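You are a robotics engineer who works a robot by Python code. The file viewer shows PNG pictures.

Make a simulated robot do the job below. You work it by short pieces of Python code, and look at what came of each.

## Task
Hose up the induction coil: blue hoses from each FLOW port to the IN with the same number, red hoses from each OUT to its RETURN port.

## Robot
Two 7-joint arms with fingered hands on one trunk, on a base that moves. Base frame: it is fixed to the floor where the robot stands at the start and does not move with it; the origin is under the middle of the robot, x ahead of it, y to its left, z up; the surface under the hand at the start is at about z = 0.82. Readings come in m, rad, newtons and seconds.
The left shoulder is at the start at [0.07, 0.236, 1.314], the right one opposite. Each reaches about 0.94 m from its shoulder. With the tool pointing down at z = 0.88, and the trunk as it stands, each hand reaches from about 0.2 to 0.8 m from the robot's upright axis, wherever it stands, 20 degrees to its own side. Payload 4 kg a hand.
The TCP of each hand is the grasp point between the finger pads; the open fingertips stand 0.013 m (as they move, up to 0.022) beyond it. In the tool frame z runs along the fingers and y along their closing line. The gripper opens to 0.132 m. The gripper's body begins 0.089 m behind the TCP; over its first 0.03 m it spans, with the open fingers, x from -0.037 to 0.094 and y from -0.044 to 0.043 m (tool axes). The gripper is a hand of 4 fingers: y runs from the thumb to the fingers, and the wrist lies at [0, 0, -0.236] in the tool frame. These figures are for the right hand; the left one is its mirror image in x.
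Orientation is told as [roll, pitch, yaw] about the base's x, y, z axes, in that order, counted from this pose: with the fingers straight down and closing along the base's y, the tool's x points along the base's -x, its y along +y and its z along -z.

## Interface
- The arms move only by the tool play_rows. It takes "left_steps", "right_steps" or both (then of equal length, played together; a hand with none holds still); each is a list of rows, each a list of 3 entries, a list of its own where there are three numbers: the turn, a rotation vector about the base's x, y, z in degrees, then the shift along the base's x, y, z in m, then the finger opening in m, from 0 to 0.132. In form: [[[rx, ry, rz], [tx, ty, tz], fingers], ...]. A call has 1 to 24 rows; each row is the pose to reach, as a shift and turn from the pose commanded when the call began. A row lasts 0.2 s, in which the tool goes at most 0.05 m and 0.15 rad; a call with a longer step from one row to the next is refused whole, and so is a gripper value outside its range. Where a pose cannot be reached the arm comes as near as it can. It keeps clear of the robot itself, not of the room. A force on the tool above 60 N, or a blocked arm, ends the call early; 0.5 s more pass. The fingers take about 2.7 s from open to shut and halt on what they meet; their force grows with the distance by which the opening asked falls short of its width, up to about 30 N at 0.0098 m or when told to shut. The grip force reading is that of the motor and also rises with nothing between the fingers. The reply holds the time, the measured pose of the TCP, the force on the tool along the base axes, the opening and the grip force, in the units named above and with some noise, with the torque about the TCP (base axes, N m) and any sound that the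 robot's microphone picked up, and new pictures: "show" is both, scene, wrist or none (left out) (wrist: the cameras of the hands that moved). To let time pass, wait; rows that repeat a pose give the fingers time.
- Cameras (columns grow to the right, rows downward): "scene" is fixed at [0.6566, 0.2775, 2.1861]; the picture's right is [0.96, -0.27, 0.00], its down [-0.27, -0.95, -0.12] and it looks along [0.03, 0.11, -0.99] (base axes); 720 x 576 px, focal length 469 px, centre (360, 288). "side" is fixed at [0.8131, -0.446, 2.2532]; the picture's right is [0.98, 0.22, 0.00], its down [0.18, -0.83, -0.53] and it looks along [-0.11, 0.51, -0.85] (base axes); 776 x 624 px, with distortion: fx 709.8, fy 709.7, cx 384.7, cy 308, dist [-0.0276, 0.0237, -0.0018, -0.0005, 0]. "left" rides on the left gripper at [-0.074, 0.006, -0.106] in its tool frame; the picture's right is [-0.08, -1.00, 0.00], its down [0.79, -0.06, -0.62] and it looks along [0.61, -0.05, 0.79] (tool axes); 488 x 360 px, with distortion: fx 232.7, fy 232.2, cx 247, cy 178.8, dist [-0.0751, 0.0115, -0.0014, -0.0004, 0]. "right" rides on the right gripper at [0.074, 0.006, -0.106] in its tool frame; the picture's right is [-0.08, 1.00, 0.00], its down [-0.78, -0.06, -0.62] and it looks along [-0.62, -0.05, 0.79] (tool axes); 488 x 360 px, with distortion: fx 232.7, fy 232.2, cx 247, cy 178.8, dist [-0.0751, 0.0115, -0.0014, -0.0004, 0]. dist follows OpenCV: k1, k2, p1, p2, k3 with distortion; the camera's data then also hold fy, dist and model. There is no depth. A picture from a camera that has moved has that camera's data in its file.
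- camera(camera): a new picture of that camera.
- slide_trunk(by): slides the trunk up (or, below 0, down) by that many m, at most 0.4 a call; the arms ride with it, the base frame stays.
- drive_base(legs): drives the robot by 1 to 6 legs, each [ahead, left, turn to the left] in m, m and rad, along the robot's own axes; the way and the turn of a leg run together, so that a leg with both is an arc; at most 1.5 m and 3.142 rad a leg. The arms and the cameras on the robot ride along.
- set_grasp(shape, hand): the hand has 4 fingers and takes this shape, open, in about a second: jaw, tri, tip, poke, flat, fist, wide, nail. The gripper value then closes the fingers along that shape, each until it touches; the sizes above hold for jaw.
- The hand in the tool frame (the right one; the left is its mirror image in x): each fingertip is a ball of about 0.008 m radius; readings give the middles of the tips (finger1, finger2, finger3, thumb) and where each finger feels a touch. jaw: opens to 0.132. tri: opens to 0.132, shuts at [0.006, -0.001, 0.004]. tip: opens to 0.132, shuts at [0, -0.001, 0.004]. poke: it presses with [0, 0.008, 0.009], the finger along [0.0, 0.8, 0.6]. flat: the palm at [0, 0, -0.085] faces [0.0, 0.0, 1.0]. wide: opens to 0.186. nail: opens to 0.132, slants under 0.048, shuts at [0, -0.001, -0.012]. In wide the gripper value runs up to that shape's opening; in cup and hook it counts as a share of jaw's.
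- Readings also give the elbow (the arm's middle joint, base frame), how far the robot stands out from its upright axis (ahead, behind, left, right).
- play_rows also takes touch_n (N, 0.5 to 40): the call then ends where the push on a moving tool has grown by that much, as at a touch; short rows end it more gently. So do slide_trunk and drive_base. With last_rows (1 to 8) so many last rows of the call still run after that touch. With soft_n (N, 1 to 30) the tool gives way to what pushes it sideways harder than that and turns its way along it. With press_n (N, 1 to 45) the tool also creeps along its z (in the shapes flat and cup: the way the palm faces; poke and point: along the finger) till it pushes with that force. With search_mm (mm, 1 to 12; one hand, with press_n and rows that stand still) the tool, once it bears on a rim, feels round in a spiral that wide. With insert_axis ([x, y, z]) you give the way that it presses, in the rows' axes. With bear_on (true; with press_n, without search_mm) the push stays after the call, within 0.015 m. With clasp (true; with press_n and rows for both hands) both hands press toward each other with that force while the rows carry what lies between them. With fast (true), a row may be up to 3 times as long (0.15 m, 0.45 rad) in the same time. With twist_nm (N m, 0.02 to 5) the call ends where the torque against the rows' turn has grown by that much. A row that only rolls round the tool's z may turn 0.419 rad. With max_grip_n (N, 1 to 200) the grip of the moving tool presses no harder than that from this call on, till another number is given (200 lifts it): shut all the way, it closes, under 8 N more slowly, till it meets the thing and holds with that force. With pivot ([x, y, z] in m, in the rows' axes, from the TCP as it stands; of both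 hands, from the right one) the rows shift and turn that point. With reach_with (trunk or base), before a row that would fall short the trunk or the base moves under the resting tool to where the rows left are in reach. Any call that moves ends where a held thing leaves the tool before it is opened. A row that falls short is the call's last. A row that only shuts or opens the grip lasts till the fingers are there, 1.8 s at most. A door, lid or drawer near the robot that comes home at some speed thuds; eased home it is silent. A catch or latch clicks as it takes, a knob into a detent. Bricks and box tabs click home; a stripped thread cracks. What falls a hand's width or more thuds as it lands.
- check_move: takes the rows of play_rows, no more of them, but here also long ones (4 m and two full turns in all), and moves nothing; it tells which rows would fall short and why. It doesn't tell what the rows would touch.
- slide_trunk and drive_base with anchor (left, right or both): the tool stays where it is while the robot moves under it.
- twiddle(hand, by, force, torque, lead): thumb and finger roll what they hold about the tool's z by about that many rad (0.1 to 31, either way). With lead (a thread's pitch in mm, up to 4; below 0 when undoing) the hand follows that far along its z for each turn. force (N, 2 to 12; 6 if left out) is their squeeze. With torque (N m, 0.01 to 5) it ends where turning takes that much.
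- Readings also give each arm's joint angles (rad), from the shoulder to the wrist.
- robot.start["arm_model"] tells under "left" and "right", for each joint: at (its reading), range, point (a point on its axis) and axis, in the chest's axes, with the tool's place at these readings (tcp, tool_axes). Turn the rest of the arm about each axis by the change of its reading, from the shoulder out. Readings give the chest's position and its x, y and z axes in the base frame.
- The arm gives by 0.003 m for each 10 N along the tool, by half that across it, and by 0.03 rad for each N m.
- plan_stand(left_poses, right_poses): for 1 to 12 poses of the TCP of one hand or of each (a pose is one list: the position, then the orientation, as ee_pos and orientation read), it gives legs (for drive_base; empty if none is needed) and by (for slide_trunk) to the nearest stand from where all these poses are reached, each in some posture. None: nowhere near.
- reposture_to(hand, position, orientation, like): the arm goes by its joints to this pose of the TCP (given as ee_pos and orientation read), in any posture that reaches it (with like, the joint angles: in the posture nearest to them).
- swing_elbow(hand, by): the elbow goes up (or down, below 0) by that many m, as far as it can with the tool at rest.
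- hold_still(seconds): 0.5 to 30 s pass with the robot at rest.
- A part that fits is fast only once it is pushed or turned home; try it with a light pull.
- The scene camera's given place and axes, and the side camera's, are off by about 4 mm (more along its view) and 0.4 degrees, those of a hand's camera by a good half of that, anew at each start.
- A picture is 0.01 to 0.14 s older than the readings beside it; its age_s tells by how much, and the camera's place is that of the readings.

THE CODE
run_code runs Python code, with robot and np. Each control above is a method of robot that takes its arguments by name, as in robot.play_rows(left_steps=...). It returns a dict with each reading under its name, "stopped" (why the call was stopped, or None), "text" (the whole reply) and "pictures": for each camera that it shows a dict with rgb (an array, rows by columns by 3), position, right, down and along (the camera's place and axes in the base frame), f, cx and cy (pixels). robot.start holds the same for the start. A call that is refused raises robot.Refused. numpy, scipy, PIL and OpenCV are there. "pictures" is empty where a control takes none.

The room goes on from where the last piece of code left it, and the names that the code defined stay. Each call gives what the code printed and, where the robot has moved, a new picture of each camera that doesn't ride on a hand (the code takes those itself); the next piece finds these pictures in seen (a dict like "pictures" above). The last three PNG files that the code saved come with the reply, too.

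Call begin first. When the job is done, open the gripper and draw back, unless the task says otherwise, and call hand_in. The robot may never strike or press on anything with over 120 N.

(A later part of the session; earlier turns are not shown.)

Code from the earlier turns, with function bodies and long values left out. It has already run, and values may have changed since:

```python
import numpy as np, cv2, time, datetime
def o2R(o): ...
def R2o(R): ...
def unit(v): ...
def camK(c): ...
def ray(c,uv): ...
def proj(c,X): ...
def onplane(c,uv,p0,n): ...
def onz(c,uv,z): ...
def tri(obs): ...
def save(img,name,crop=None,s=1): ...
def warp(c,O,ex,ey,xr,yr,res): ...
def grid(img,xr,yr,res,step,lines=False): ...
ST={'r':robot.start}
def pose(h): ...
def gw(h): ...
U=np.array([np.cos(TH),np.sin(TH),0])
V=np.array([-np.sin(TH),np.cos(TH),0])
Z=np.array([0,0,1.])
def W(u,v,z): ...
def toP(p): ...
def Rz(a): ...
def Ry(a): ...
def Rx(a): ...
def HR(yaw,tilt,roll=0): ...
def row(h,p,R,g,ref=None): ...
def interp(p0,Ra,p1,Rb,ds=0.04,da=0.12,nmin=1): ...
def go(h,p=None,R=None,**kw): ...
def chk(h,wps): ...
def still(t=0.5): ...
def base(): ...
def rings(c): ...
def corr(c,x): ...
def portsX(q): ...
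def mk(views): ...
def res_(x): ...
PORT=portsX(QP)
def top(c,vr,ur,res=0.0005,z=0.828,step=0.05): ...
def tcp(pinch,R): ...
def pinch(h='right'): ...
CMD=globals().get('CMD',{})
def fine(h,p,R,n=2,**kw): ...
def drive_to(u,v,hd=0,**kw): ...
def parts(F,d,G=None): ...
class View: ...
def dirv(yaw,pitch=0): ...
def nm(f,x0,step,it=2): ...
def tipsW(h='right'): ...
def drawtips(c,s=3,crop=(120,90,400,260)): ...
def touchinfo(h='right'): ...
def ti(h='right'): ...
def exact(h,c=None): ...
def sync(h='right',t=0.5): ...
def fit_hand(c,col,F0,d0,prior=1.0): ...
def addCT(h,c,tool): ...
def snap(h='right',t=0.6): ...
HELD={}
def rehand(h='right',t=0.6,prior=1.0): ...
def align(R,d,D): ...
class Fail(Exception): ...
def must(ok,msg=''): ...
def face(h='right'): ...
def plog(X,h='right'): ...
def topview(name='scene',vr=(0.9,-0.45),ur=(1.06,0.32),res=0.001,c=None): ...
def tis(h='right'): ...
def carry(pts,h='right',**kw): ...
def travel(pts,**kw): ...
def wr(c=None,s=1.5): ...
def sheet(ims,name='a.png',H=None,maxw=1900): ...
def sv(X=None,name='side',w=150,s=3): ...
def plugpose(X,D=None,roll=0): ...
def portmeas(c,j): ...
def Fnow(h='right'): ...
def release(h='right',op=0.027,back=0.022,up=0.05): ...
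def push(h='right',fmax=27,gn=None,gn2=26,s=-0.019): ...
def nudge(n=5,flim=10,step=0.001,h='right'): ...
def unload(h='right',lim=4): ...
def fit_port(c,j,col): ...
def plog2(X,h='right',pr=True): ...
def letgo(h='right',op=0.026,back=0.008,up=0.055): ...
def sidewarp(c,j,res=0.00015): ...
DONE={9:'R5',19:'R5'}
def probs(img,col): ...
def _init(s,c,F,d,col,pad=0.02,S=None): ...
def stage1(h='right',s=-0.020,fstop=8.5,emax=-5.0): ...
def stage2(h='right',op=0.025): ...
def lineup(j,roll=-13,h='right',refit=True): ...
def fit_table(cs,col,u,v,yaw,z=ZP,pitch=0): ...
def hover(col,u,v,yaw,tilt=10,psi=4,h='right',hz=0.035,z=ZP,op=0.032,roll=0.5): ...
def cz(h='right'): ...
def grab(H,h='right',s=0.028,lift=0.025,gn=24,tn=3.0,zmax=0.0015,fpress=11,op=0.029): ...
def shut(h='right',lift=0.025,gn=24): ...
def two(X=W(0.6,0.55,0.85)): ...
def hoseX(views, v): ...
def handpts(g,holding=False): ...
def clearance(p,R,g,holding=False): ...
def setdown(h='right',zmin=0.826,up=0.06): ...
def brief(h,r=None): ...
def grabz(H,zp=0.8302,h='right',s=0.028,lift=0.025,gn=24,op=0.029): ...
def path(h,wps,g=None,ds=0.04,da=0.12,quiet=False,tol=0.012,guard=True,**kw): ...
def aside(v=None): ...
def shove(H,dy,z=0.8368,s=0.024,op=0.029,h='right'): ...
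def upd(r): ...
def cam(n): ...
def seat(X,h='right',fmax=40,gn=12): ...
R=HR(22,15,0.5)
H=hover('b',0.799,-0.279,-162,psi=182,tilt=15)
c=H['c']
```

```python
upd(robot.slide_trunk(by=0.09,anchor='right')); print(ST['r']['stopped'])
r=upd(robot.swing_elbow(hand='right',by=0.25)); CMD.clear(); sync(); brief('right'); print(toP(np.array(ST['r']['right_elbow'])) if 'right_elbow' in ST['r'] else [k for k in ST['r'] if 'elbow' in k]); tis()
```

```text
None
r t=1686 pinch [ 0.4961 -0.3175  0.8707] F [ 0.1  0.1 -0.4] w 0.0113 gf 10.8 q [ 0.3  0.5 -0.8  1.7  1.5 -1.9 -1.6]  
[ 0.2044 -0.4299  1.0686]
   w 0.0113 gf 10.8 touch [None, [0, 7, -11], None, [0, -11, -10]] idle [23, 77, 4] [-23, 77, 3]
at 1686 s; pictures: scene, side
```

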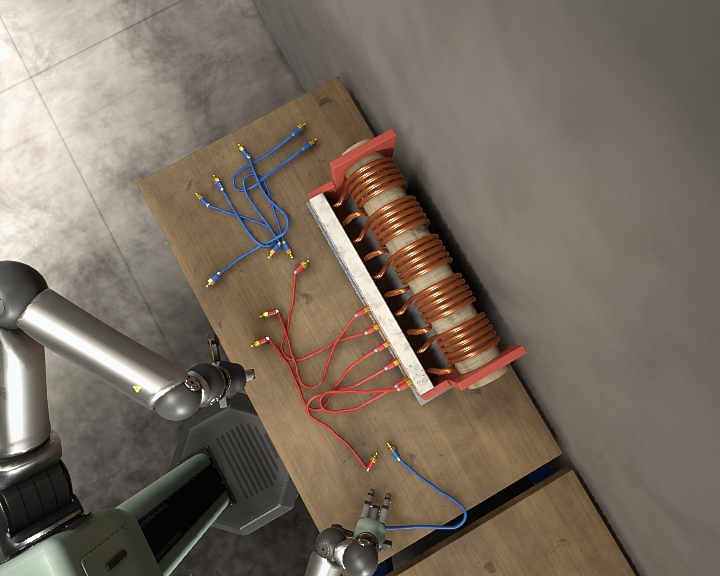

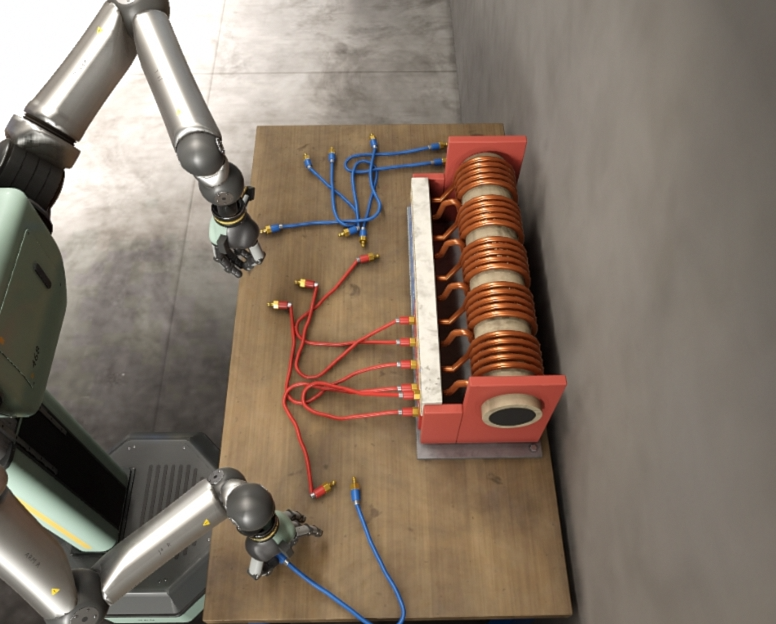

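```python
p,R=CMD['right']; print('yaw',np.degrees(np.arctan2(-(R[:,1]@U),R[:,1]@V)))
setdown(up=0.10)
go('right',CMD['right'][0]+Z*0.08,quiet=True)
R=HR(0,10); p=tcp(W(0.52,-0.30,1.05),R)
r=upd(robot.reposture_to(hand='right',position=list(p),orientation=list(R2o(R)),like=[1.9,1.0,-2.1,1.9,-1.2,0.0,0.8])); CMD.clear(); sync(); brief('right')
sheet([topview(vr=(0.1,-0.45),ur=(0.9,0.32),res=0.001),sv(W(0.58,-0.25,0.83),'side',130,3)],'a.png',520)
```

```text
yaw -40.525869707456245
r t=1695 pinch [ 0.4961 -0.3179  0.8351] F [ 0.2 -0.1 -0.4] w 0.0116 gf 10.3 q [ 0.  -0.1 -0.   1.8  1.2 -1.5 -2. ]  
   w 0.0365 gf 0.1 touch [None, None, None, None] idle [23, 102, -12] [-23, 102, -12]
r t=1708 pinch [ 0.5202 -0.301   1.051 ] F [ 0.1 -0.1  0.1] w 0.0365 gf 0.0 q [ 1.8  0.9 -2.   2.1 -1.2 -0.1  1.2]
at 1710 s; pictures: scene, side, a.png
```

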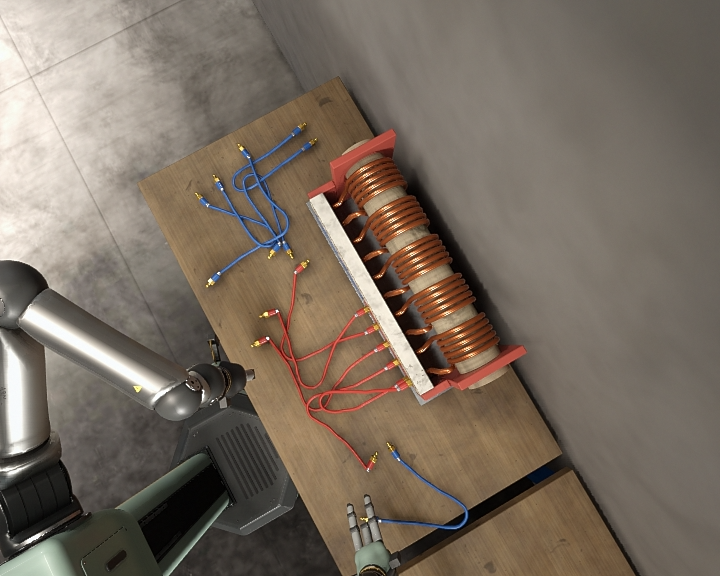

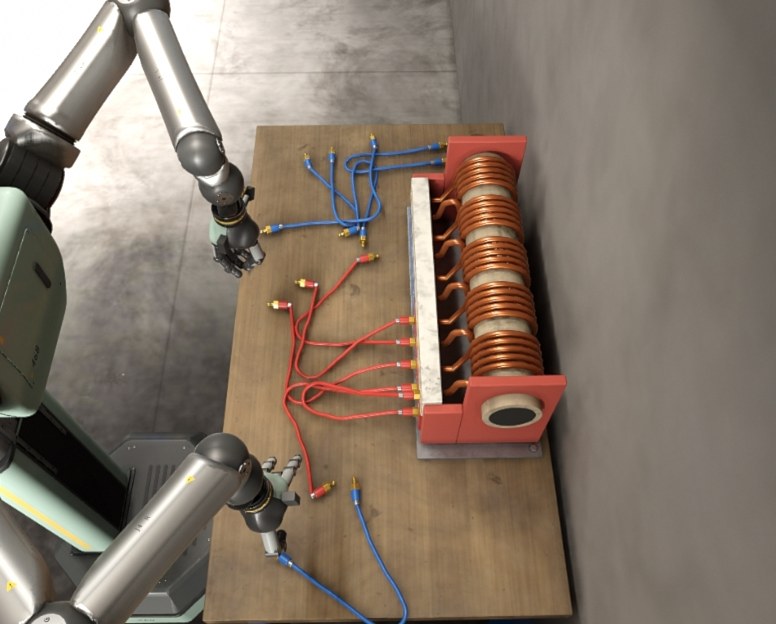

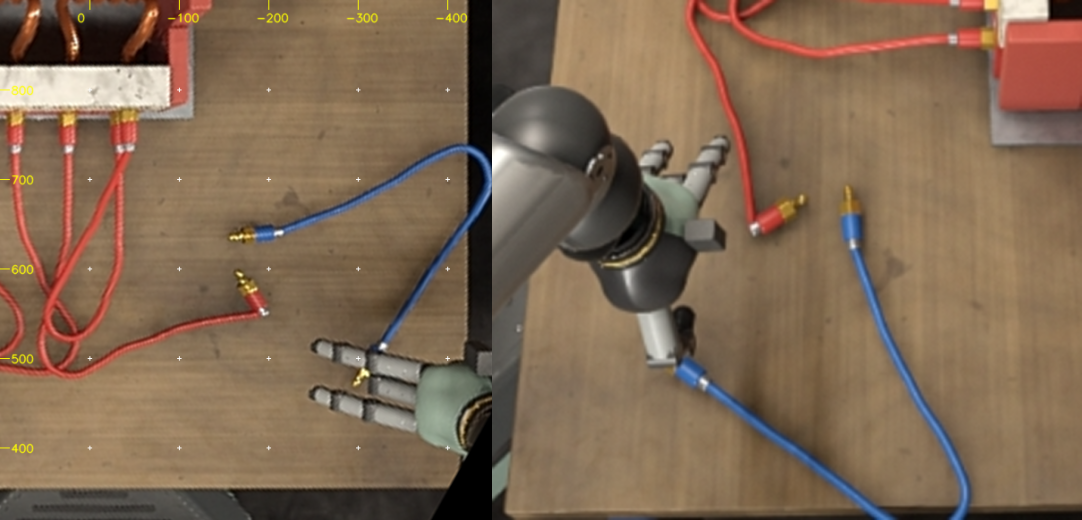

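```python
travel([(0.50,-0.31,0.98,70,10),(0.497,-0.318,0.93,146,10)],g=0.032)
H=hover('b',0.497,-0.318,143)
grab(H,gn=24)
sheet([wr(HELD['c'],1.0),HELD['im']],'a.png',340)
```

```text
plug [ 0.5008 -0.3158  0.8322] yaw 144.7 pitch -1.8 score 1.32
plug [ 0.5026 -0.3167  0.8325] yaw 144.5 pitch -2.5 score 1.36
829.3:0.8x--- 829.0:1.8xx-- 829.0:5.3xx-x
   w 0.0171 gf 7.2 touch [[24, 102, -4], [0, 9, -13], None, [2, -12, -10]] idle [23, 102, -11] [-23, 94, -6]
   w 0.0135 gf 10.6 touch [None, [0, 8, -13], None, [0, -11, -10]] idle [23, 78, 4] [-23, 78, 4]
  in hand: s 28.8 lat -0.7 up 0.6 yaw 147.2 pitch -1.7 score 0.77
at 1739 s; pictures: scene, side, a.png
```

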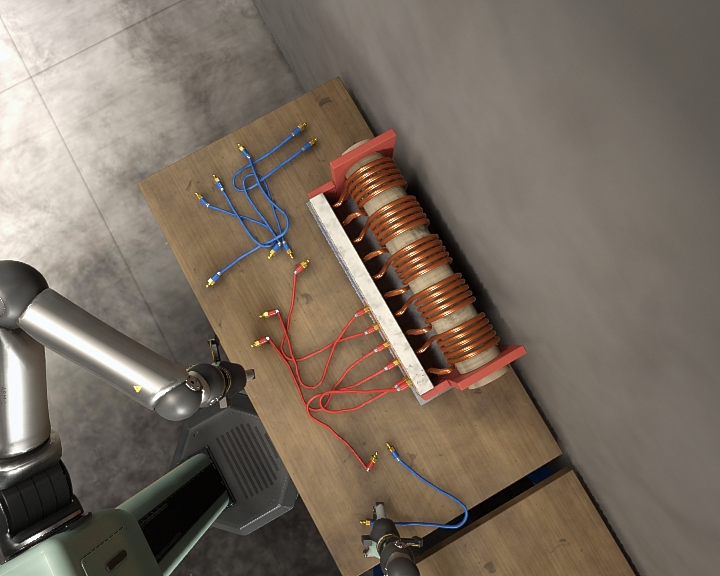

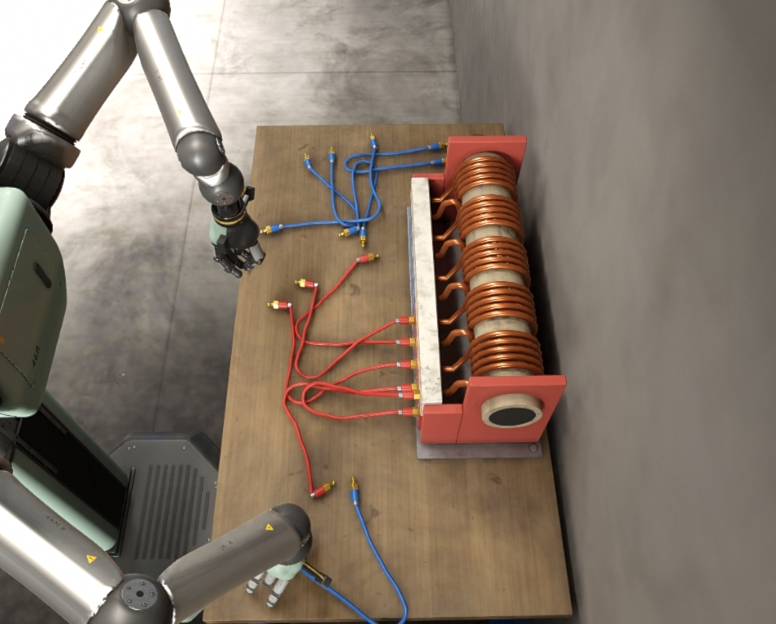

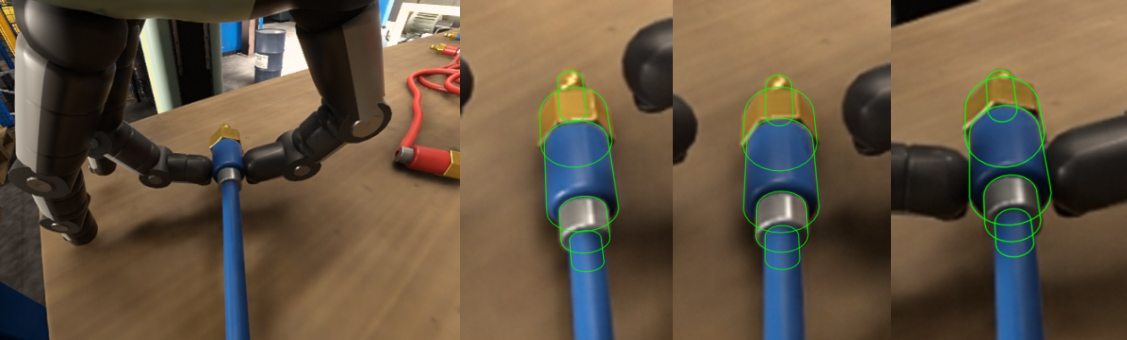

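```python
def tighten(h='right'):
    for i in range(3):
        go(h,CMD[h][0]+Z*0.004,touch_n=8,max_grip_n=24,quiet=True,ds=0.002)
        if ST['r'][h+'_grip_force']>18: break
    tis(h)
tighten()
carry([(0.47,-0.26,0.95,110),(0.47,-0.14,1.06,60)],quiet=True)
drive_to(0.04,0.25,anchor='right'); sync()
carry([(0.45,-0.02,1.05,20),(0.52,0.03,1.0,4)],quiet=True)
a=sv(W(0.58,-0.15,0.88),'side',150,2)
carry([(0.675,0.06,0.975,4,11,-8)],quiet=True)
c=rehand(); tis()
sheet([wr(c,1.0),a,sv(W(0.58,-0.15,0.88),'side',150,2)],'a.png',480)
```

```text
w 0.0131 gf 10.7 touch [None, [0, 8, -12], None, [0, -11, -11]] idle [23, 78, 4] [-23, 78, 4]
base [0.0365 0.2489] 0.1 None
  in hand: s 28.9 lat -0.6 up -0.2 yaw 3.3 pitch 3.3 score 0.70
   w 0.0122 gf 10.7 touch [None, [0, 8, -12], None, [0, -10, -11]] idle [23, 78, 4] [-23, 78, 4]
at 1766 s; pictures: scene, side, a.png
```

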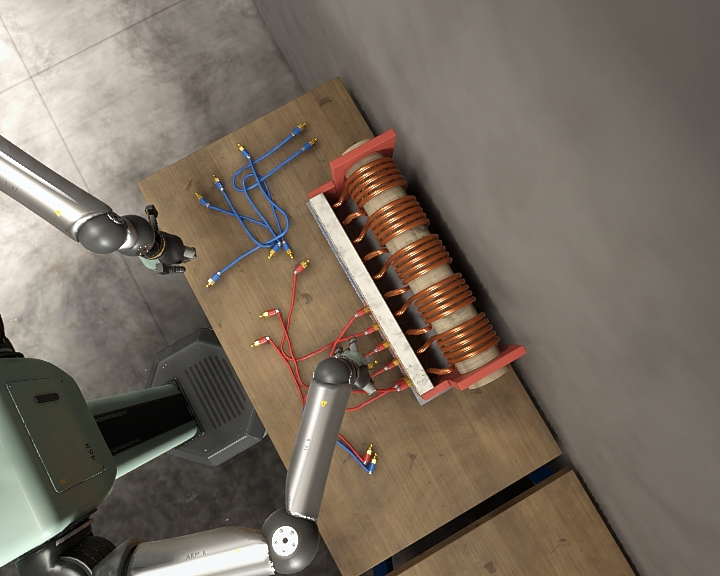

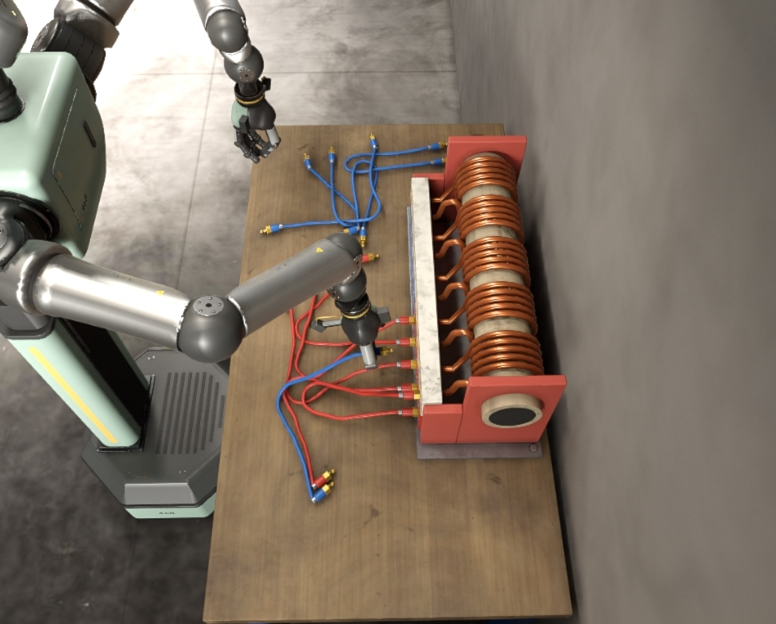

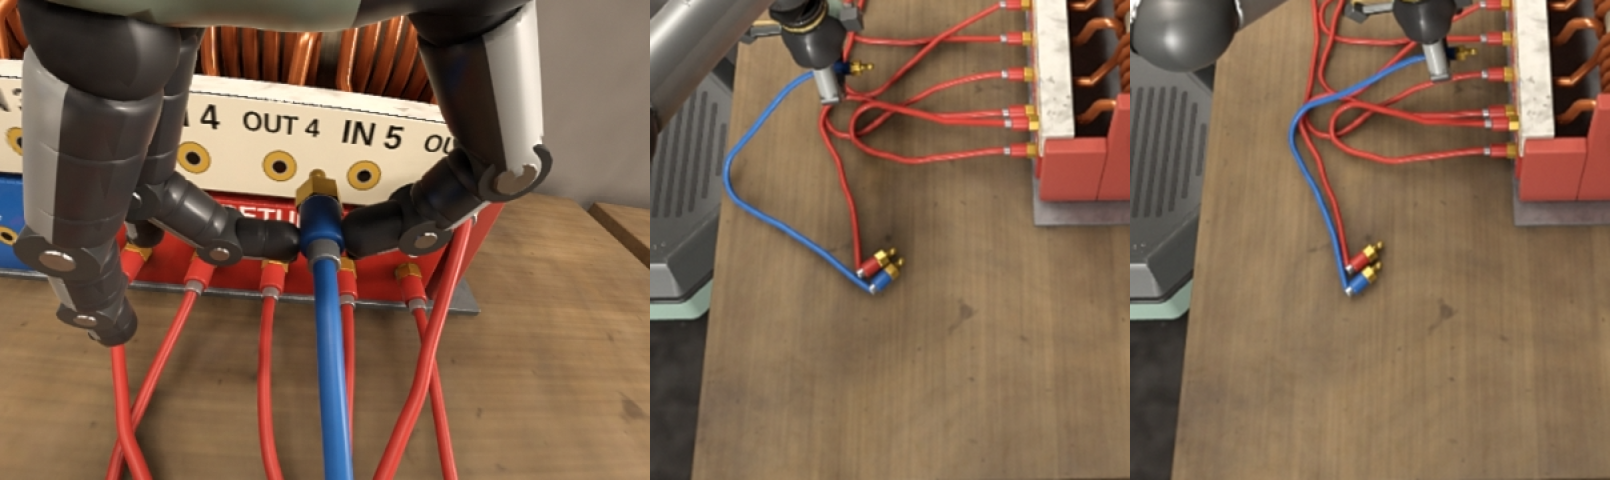

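```python
lineup(18,roll=-14); e=stage1(); print(e)
sheet([wr(s=1.2),HELD['im'],HELD['im3']],'a.png',400)
```

```text
in hand: s 28.6 lat -0.6 up 0.2 yaw -0.4 pitch -0.8 score 0.73
  port offset mm [ 1.  -0.4 -1.5] from [17]
  in hand: s 28.4 lat -0.5 up 0.4 yaw -0.2 pitch -0.3 score 0.71
  port offset mm [ 1.  -1.8 -2.5] from [17]
   w 0.0131 gf 10.8 touch [None, [1, 8, -12], None, [0, -11, -11]] idle [23, 78, 4] [-23, 78, 4]
-21.2:-0 -19.2:1 -17.9:0 -15.8:-1 -14.9:0 -13.6:2 -12.7:3 -11.9:5 -11.4:7 -8.8:4 -8.7:5 -7.0:8 -6.3:11
  e [-6.2  0.9  0.6] F [-10.7  -1.3  -0.5] T [ 0.02 -0.12 -0.01] w 0.0125 -x-x 
   w 0.0125 gf 23.9 touch [None, [0, 8, -13], None, [0, -11, -13]] idle [23, 78, 4] [-23, 78, 4]
  in hand: s 28.5 lat -0.2 up 0.4 yaw -0.2 pitch -0.0 score 0.59
  fitted face [-6.1  1.3  0.6]
-6.198973730700985
at 1794 s; pictures: scene, side, a.png
```

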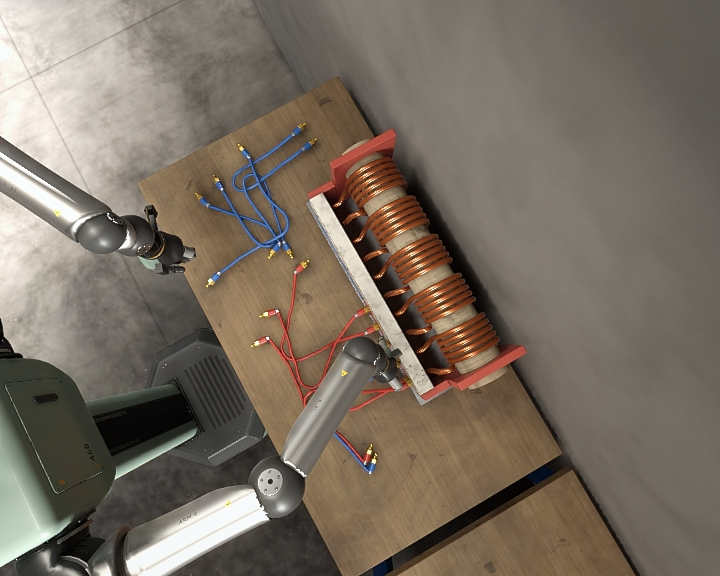

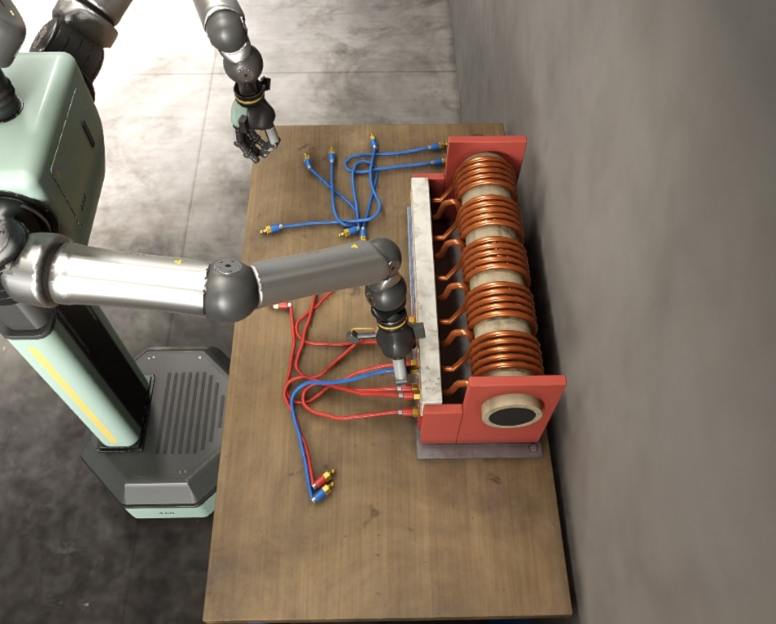

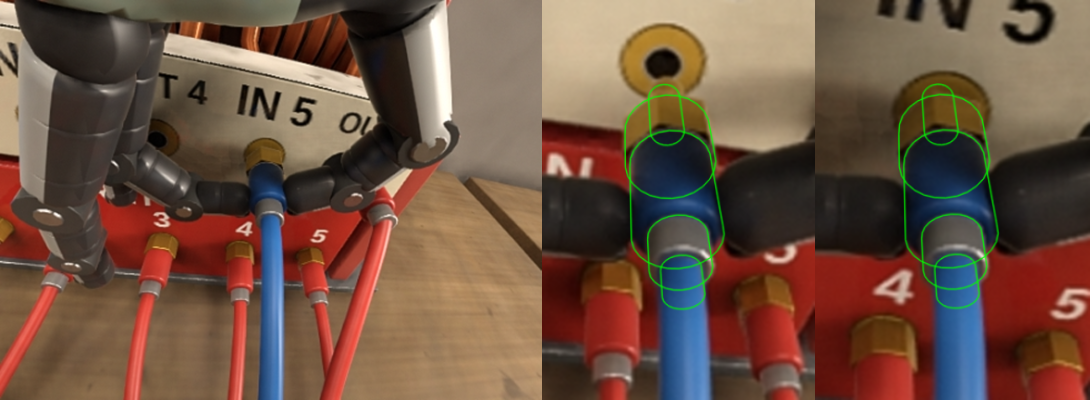

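```python
ok=stage2(); print(ok)
must(ok,'no snap')
letgo(); DONE[18]='B5'
travel([(0.66,0.03,1.04,5,10),(0.58,-0.17,0.98,25,10),(0.57,-0.19,0.885,25,10)],g=0.032)
c=snap(); sheet([wr(c,1.3),top(c,(-0.11,-0.27),(0.65,0.51),0.0003,0.831)],'a.png',470)
```

```text
pin [-49.8  -0.    0.3] F [-0.6 -0.   0.5] w 0.0081 gf 6 [[-1, 5, -12], None, [-1, -8, -12]] 
-49.6:5 -49.8:8 -49.5:9 -48.3:12 -48.2:13 -47.0:14 -47.0:17 -44.6:18 -43.8:19 -40.2:16['snap'] -40.1:16 -39.8:21
SNAPPED
True
at 1834 s; pictures: scene, side, a.png
```

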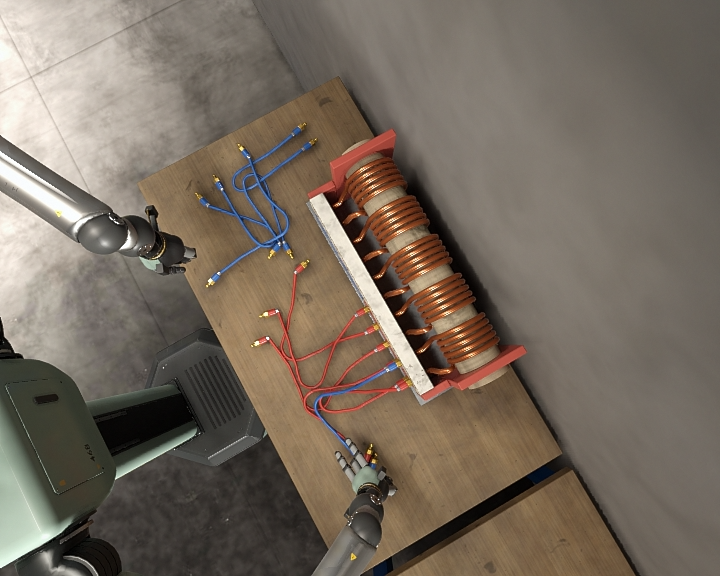

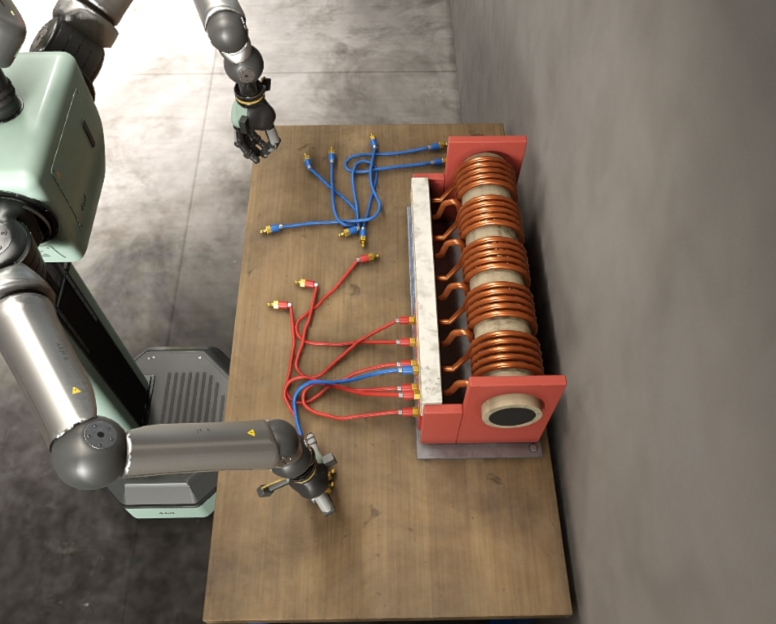

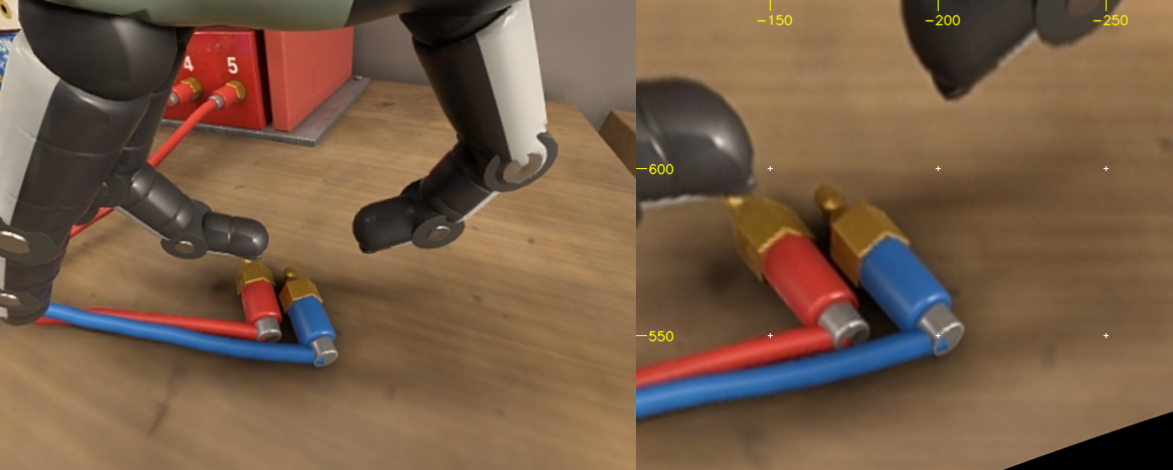

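```python
src='''
def poke(pts,yaw,tilt=5,roll=14,op=0.09,h='right',tn=3.5,up=0.04):
    "thumb tip through pts (u,v,z); comes down on the first"
    R=HR(yaw,tilt,roll); P=[W(*q) for q in pts]; t0=np.array([0,-op/2-0.009,0.004])
    must(go(h,P[0]+Z*0.05-R@t0,R,g=op,quiet=True)); still(1.0); t=np.array(ST['r'][h+'_fingertips'][3])
    low=min((R@(np.array(x)-t))[2] for x in ST['r'][h+'_fingertips'][:3]); print('thumb',t,'fingers above by %.3f'%low); must(low>0.012,'fingers low')
    must(go(h,P[0]+Z*0.02-R@t,R,quiet=True,ds=0.01)); ok=go(h,P[0]-R@t,R,ds=0.003,touch_n=tn,quiet=True)
    if not ok: print('touched at',toP(pose(h)[0]+pose(h)[1]@t))
    ok=path(h,[(q-R@t,R) for q in P[1:]],ds=0.005,touch_n=tn+1,quiet=True); print('end',toP(pose(h)[0]+pose(h)[1]@t),ok)
    go(h,CMD[h][0]+Z*up,ds=0.012,quiet=True)
def arc(c,r,a0,a1,z=0.8325):
    return [(c[0]+r*np.cos(np.radians(a)),c[1]+r*np.sin(np.radians(a)),z) for a in np.linspace(a0,a1,int(abs(a1-a0)/15)+2)]
'''
exec(src); open('/workdir/runs/start0/lib7.py','a').write(src)
poke([(0.589,-0.157,0.8335)]+arc((0.548,-0.203),0.046,35,-40),yaw=60)
travel([(0.56,-0.22,0.90,-30,10)],g=0.032)
c=snap(); sheet([wr(c,1.3),top(c,(-0.12,-0.30),(0.65,0.49),0.00033,0.831)],'a.png',470)
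```

```text
thumb [-0.0003 -0.0548  0.004 ] fingers above by 0.025
end [ 0.5858 -0.2335  0.8313] True
at 1853 s; pictures: scene, side, a.png
```

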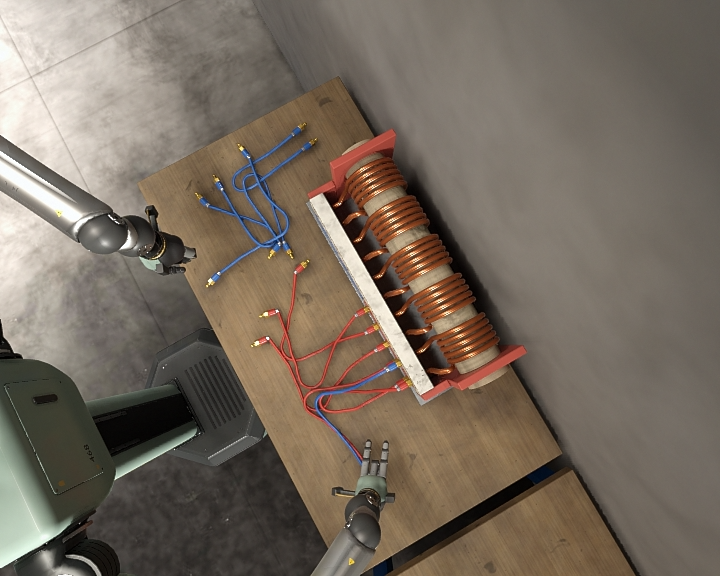

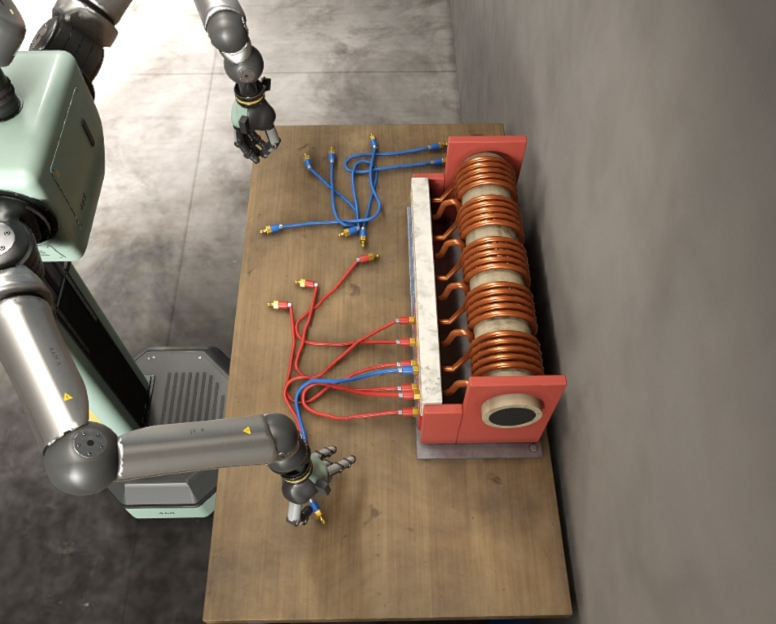

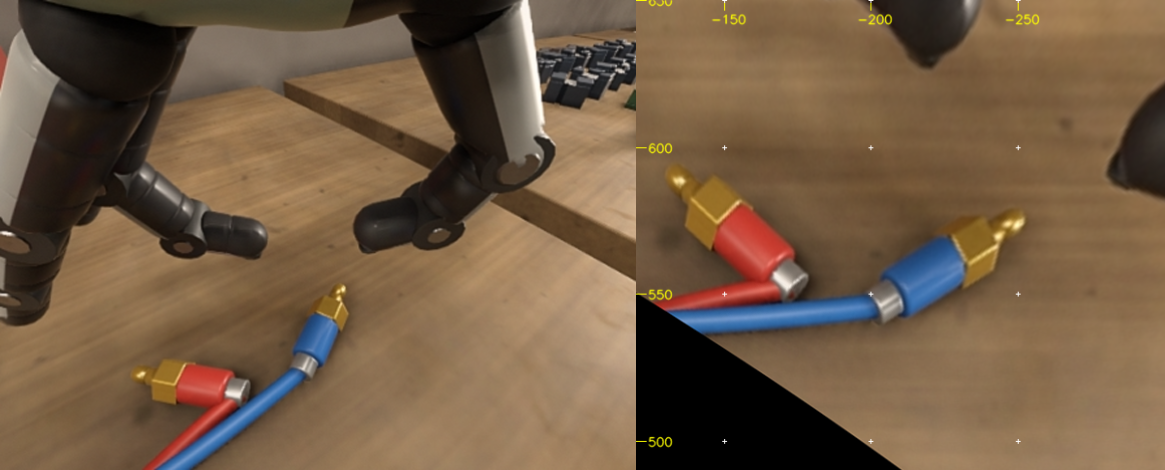

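```python
H=hover('b',0.555,-0.218,-58)
grab(H,gn=24)
carry([(0.58,-0.18,0.95,-30),(0.63,-0.06,1.06,0),(0.63,0.08,1.07,0)],quiet=True)
drive_to(0.04,0.47,anchor='right'); sync()
carry([(0.63,0.20,1.03,2),(0.65,0.28,0.94,4),(0.685,0.272,0.893,4,11,-8)],quiet=True)
c=rehand(); tis()
sheet([wr(c,1.0),HELD['im'],sv(W(0.6,0.15,0.88),'side',130,2)],'a.png',440)
```

```text
plug [ 0.5535 -0.2157  0.8316] yaw -58.6 pitch -0.2 score 1.20
plug [ 0.553  -0.216   0.8315] yaw -58.6 pitch 0.1 score 1.20
830.8:0.7x--- 830.7:2.5x--x 829.0:3.5-x-x
   w 0.0167 gf 7.2 touch [[24, 99, -4], [0, 8, -13], None, [-1, -12, -11]] idle [23, 100, -10] [-23, 94, -5]
   w 0.0138 gf 11.0 touch [None, [0, 8, -13], None, [0, -11, -11]] idle [23, 84, 2] [-23, 79, 5]
  in hand: s 27.3 lat -0.2 up -0.1 yaw -57.3 pitch -3.7 score 0.63
base [0.0382 0.4709] 0.1 None
  in hand: s 27.0 lat -1.0 up -0.3 yaw 6.7 pitch -6.3 score 0.25
   w 0.0124 gf 10.5 touch [None, [0, 8, -12], None, [0, -11, -12]] idle [23, 84, 2] [-23, 79, 5]
at 1899 s; pictures: scene, side, a.png
```

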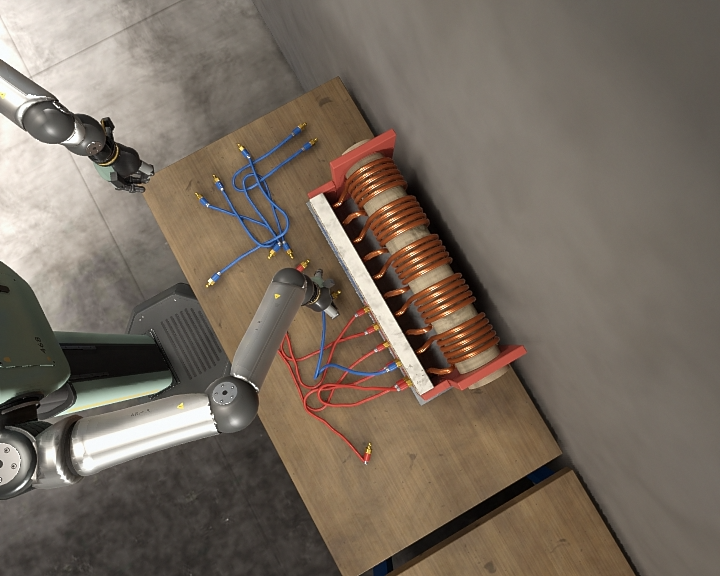

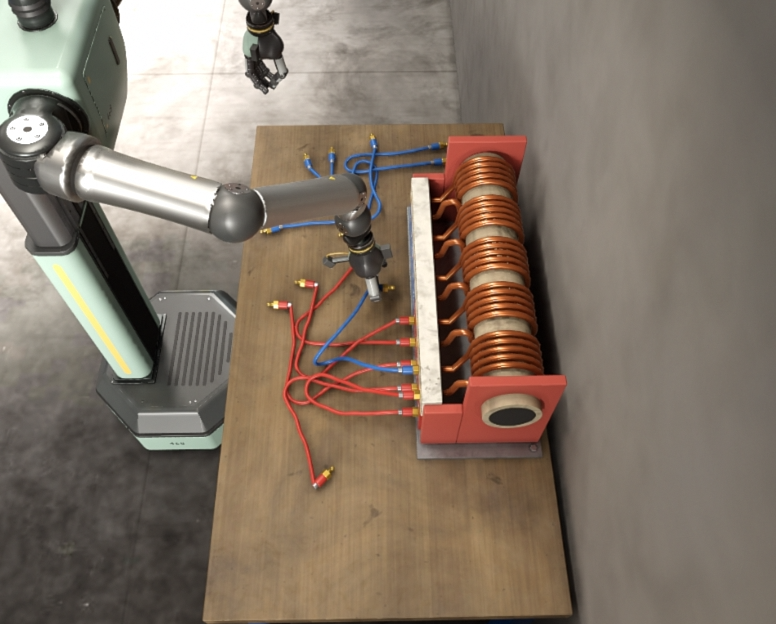

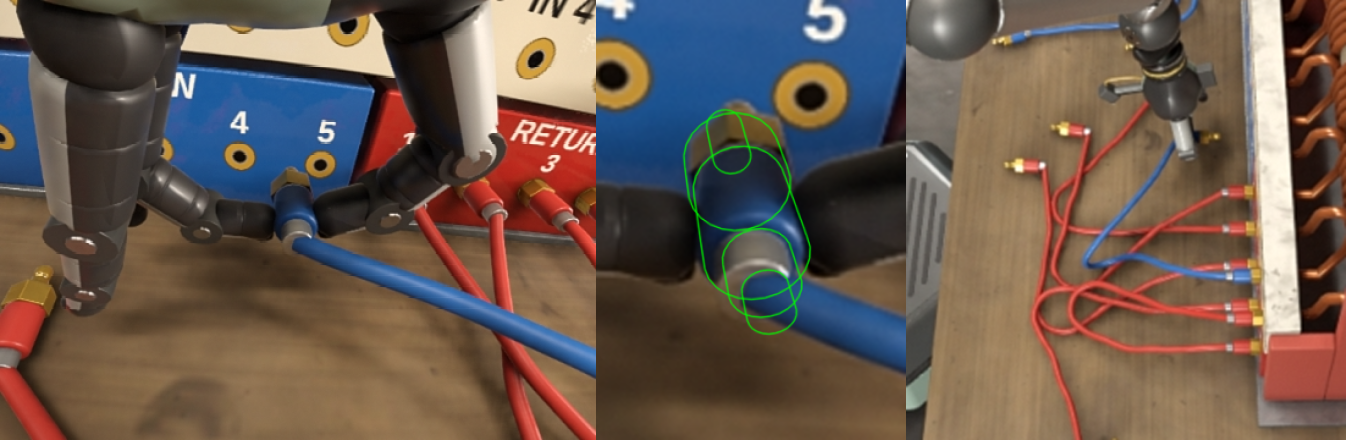

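```python
src='''
def _init(s,c,F,d,col,pad=0.02,S=None):
    View.init0(s,c,F,d,col,pad,S)
    def mask(X):
        m=np.zeros(s.im.shape[:2],np.uint8); uv=proj(c,X)
        if (uv>-3000).all() and (np.abs(uv)<5000).all(): cv2.fillPoly(m,[(((uv-[s.x0,s.y0]+.5)*s.S-.5)).astype(np.int32)],1)
        return m>0
    if np.array(c['along'])@U>0.2 and toP(F)[0]<0.78:
        t=np.linspace(0,2*np.pi,20)
        vv=toP(F)[1]; lo,hi=((-0.10,0.228) if col=='r' else (0.222,0.51)); lo,hi=max(lo,vv-0.12),min(hi,vv+0.12)
        if lo<hi:
            a=np.linspace(lo,hi,8); m=mask(np.array([W(0.771,x,0.829) for x in a]+[W(0.771,x,0.928) for x in a[::-1]])); s.P[m,2]=np.minimum(s.P[m,2],0.05)
            if col=='b':
                f=s.im.astype(np.float32)+4; rb=np.log(f[...,0]/f[...,2]); sg=lambda x:1/(1+np.exp(-np.clip(x,-30,30)))
                pb=sg((rb+0.25)/0.15)*sg((f[...,0]-42)/5)*sg((190-f[...,2])/10)
                s.P[m,1]=pb[m]-0.45
        for X in PORT:
            if np.linalg.norm(X-F)<0.22:
                m=mask(X+0.0135*(np.cos(t)[:,None]*V+np.sin(t)[:,None]*Z)); s.P[m,1]=np.minimum(s.P[m,1],0.05)
        s.flat=s.P.reshape(-1,4)
View.__init__=_init
'''
exec(src); open('/workdir/runs/start0/lib7.py','a').write(src)
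carry([(0.66,0.30,0.93,4,10,0),(0.62,0.40,0.93,4,10,0),(0.58,0.33,0.92,4,10,0)],quiet=True)
c=rehand(); a=HELD['im']
carry([(0.62,0.29,0.905,4,10,0),(0.685,0.265,0.893,4,11,-8)],quiet=True)
c=rehand(); tis()
sheet([wr(c,1.0),a,HELD['im'],sv(W(0.6,0.15,0.88),'side',130,2)],'a.png',440)
```

```text
in hand: s 26.6 lat -0.7 up -0.3 yaw 3.9 pitch -7.3 score 0.44
  in hand: s 27.9 lat -1.1 up -0.8 yaw 5.4 pitch -7.7 score 0.36
   w 0.0124 gf 11.4 touch [None, [0, 8, -12], None, [0, -12, -11]] idle [23, 84, 2] [-23, 79, 5]
at 1911 s; pictures: scene, side, a.png
```

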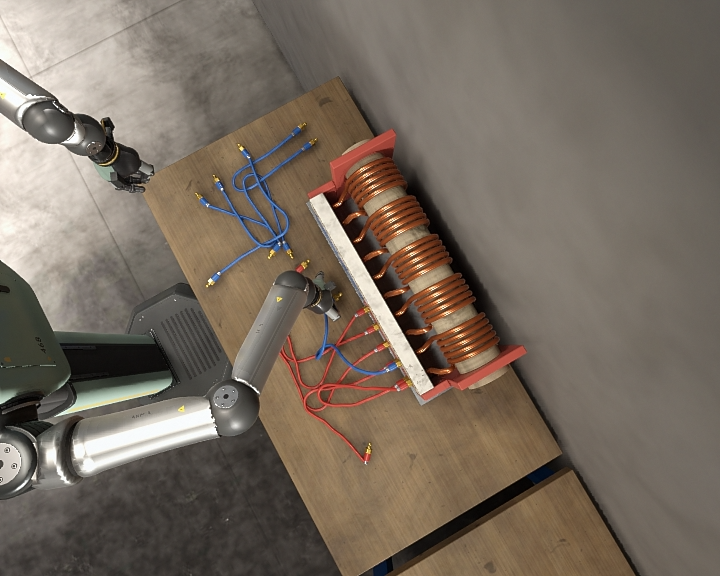

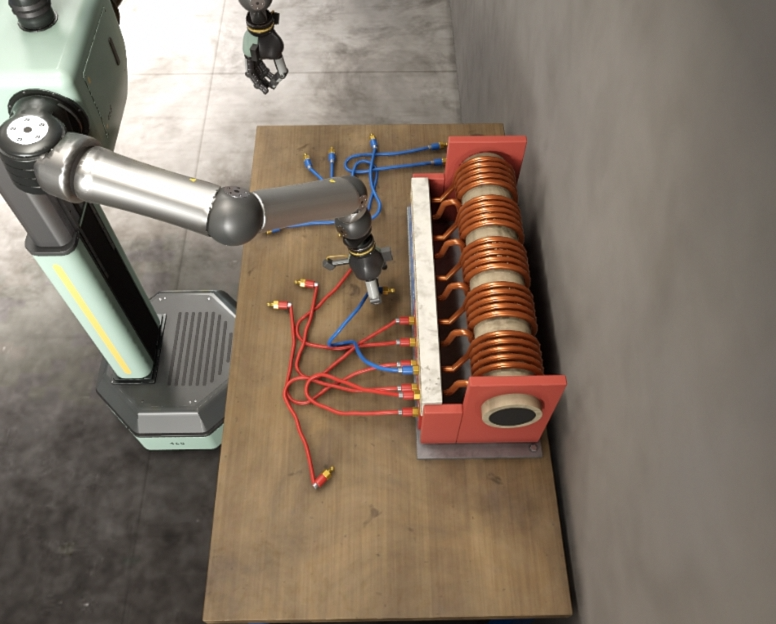

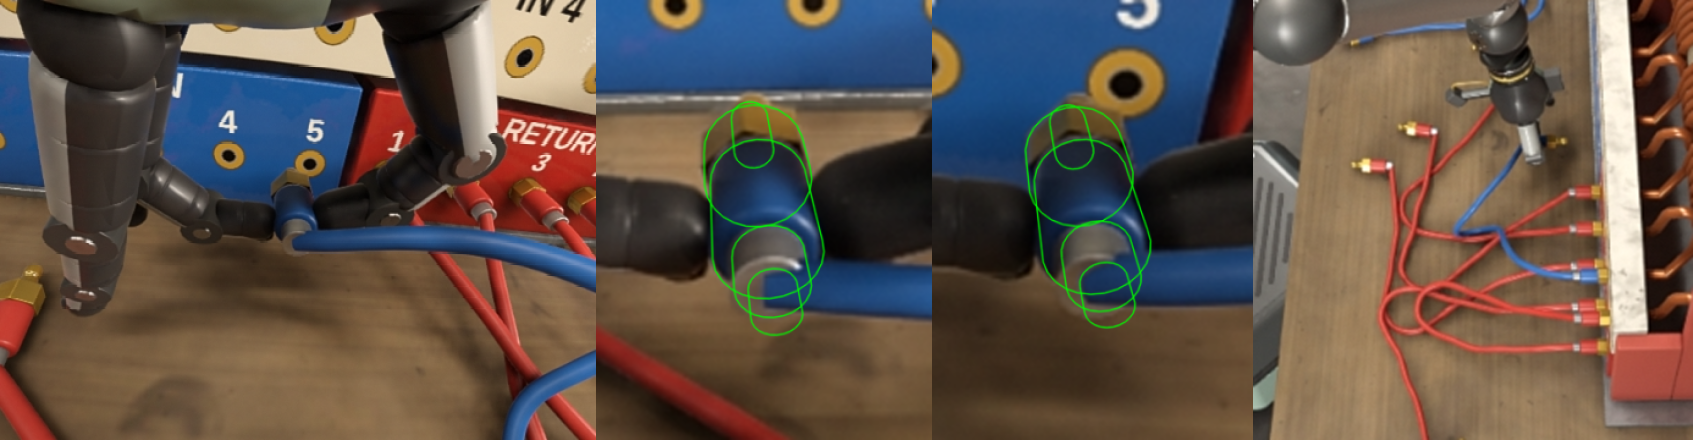

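```python
carry([(0.62,0.22,0.98,20,10,0),(0.45,0.12,0.98,80),(0.31,0.10,0.96,120)],quiet=True)
a=sv(W(0.55,0.15,0.88),'side',130,2)
carry([(0.36,0.24,0.96,110),(0.48,0.33,0.96,75),(0.61,0.32,0.93,30),(0.685,0.268,0.893,4,11,-8)],quiet=True)
c=rehand(); tis()
sheet([wr(c,1.0),HELD['im'],a,sv(W(0.55,0.15,0.88),'side',130,2)],'a.png',440)
```

```text
in hand: s 28.0 lat -1.1 up -1.1 yaw 5.3 pitch -7.0 score 0.39
   w 0.0125 gf 10.7 touch [None, [1, 8, -12], None, [-1, -11, -12]] idle [22, 88, -1] [-23, 79, 5]
at 1931 s; pictures: scene, side, a.png
```

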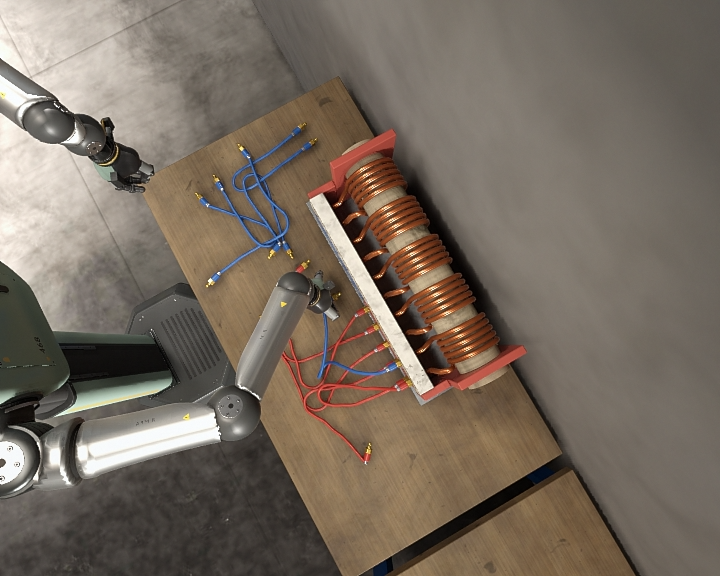

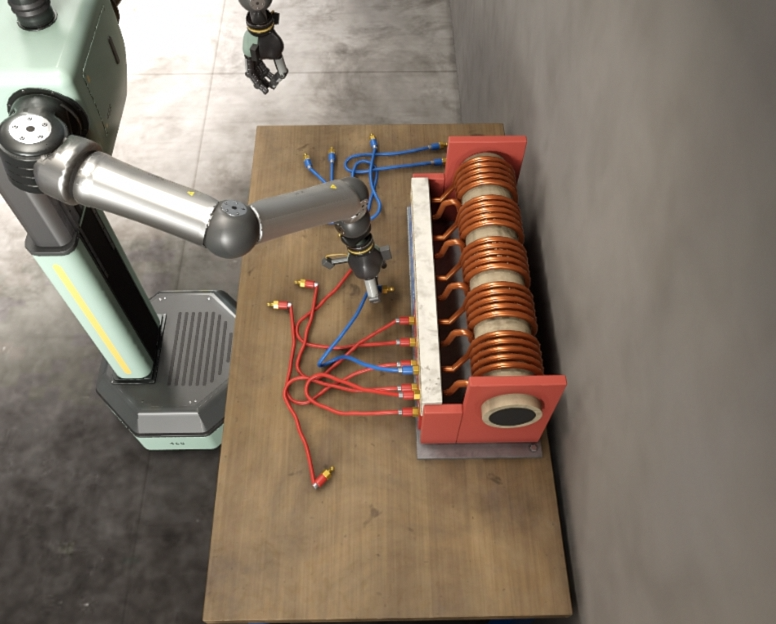

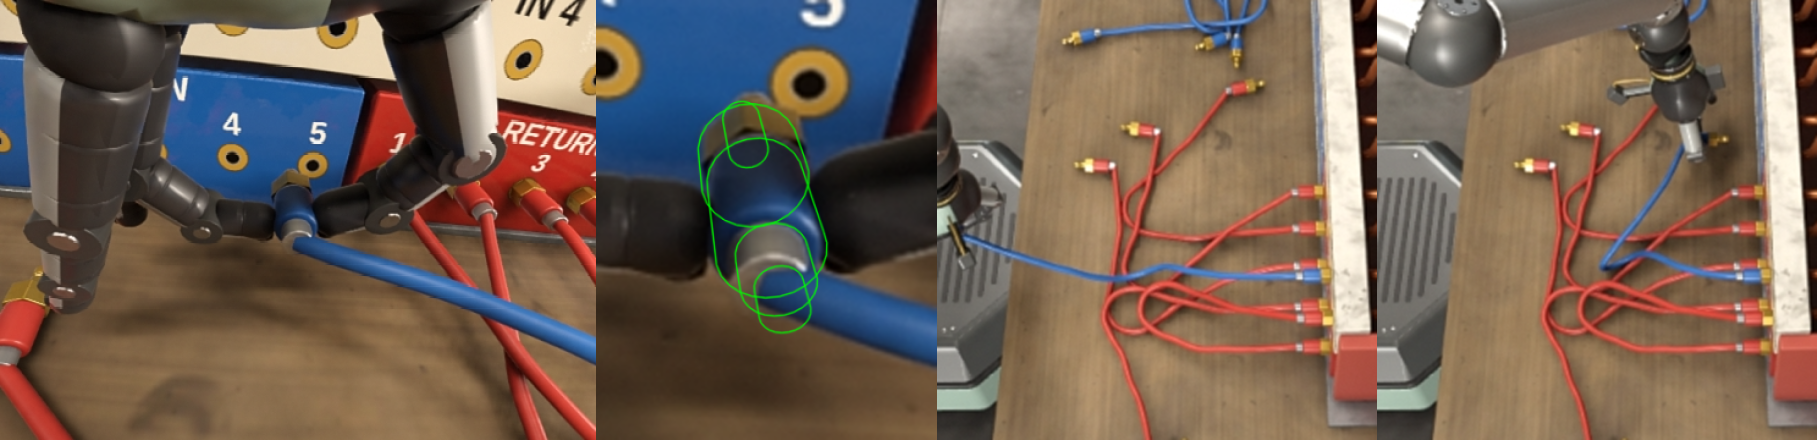

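```python
src='''
parts0=globals().get('parts0',parts)
def parts(F,d,G=None):
    ps=parts0(F,d,G); ps[-1]=(0,ps[-1][1]); return ps
def zoomfit(c=None,gam=0.6,size=520):
    c=c or HELD['c']; p,R=c['tool']; F,d=p+R@HELD['F'],R@HELD['d']; w=View(c,F,d,HELD['col'],pad=0.012,S=10)
    im=(255*(w.im/255.)**gam).astype(np.uint8); a=im.copy()
    for k,h in w.polys(F,d)[:4]: cv2.polylines(a,[h],True,(0,255,0),1,cv2.LINE_AA,4)
    o=np.hstack([im[::-1,::-1],a[::-1,::-1]]); return cv2.resize(o,None,fx=size/o.shape[0],fy=size/o.shape[0],interpolation=cv2.INTER_AREA)
'''
exec(src); open('/workdir/runs/start0/lib7.py','a').write(src)
c=rehand(); c=rehand()
sheet([zoomfit()],'a.png')
```

```text
in hand: s 27.0 lat -0.4 up -0.6 yaw 2.4 pitch -6.9 score 0.39
  in hand: s 26.7 lat -0.4 up -0.4 yaw 2.3 pitch -6.9 score 0.38
at 1936 s; pictures: scene, side, a.png
```

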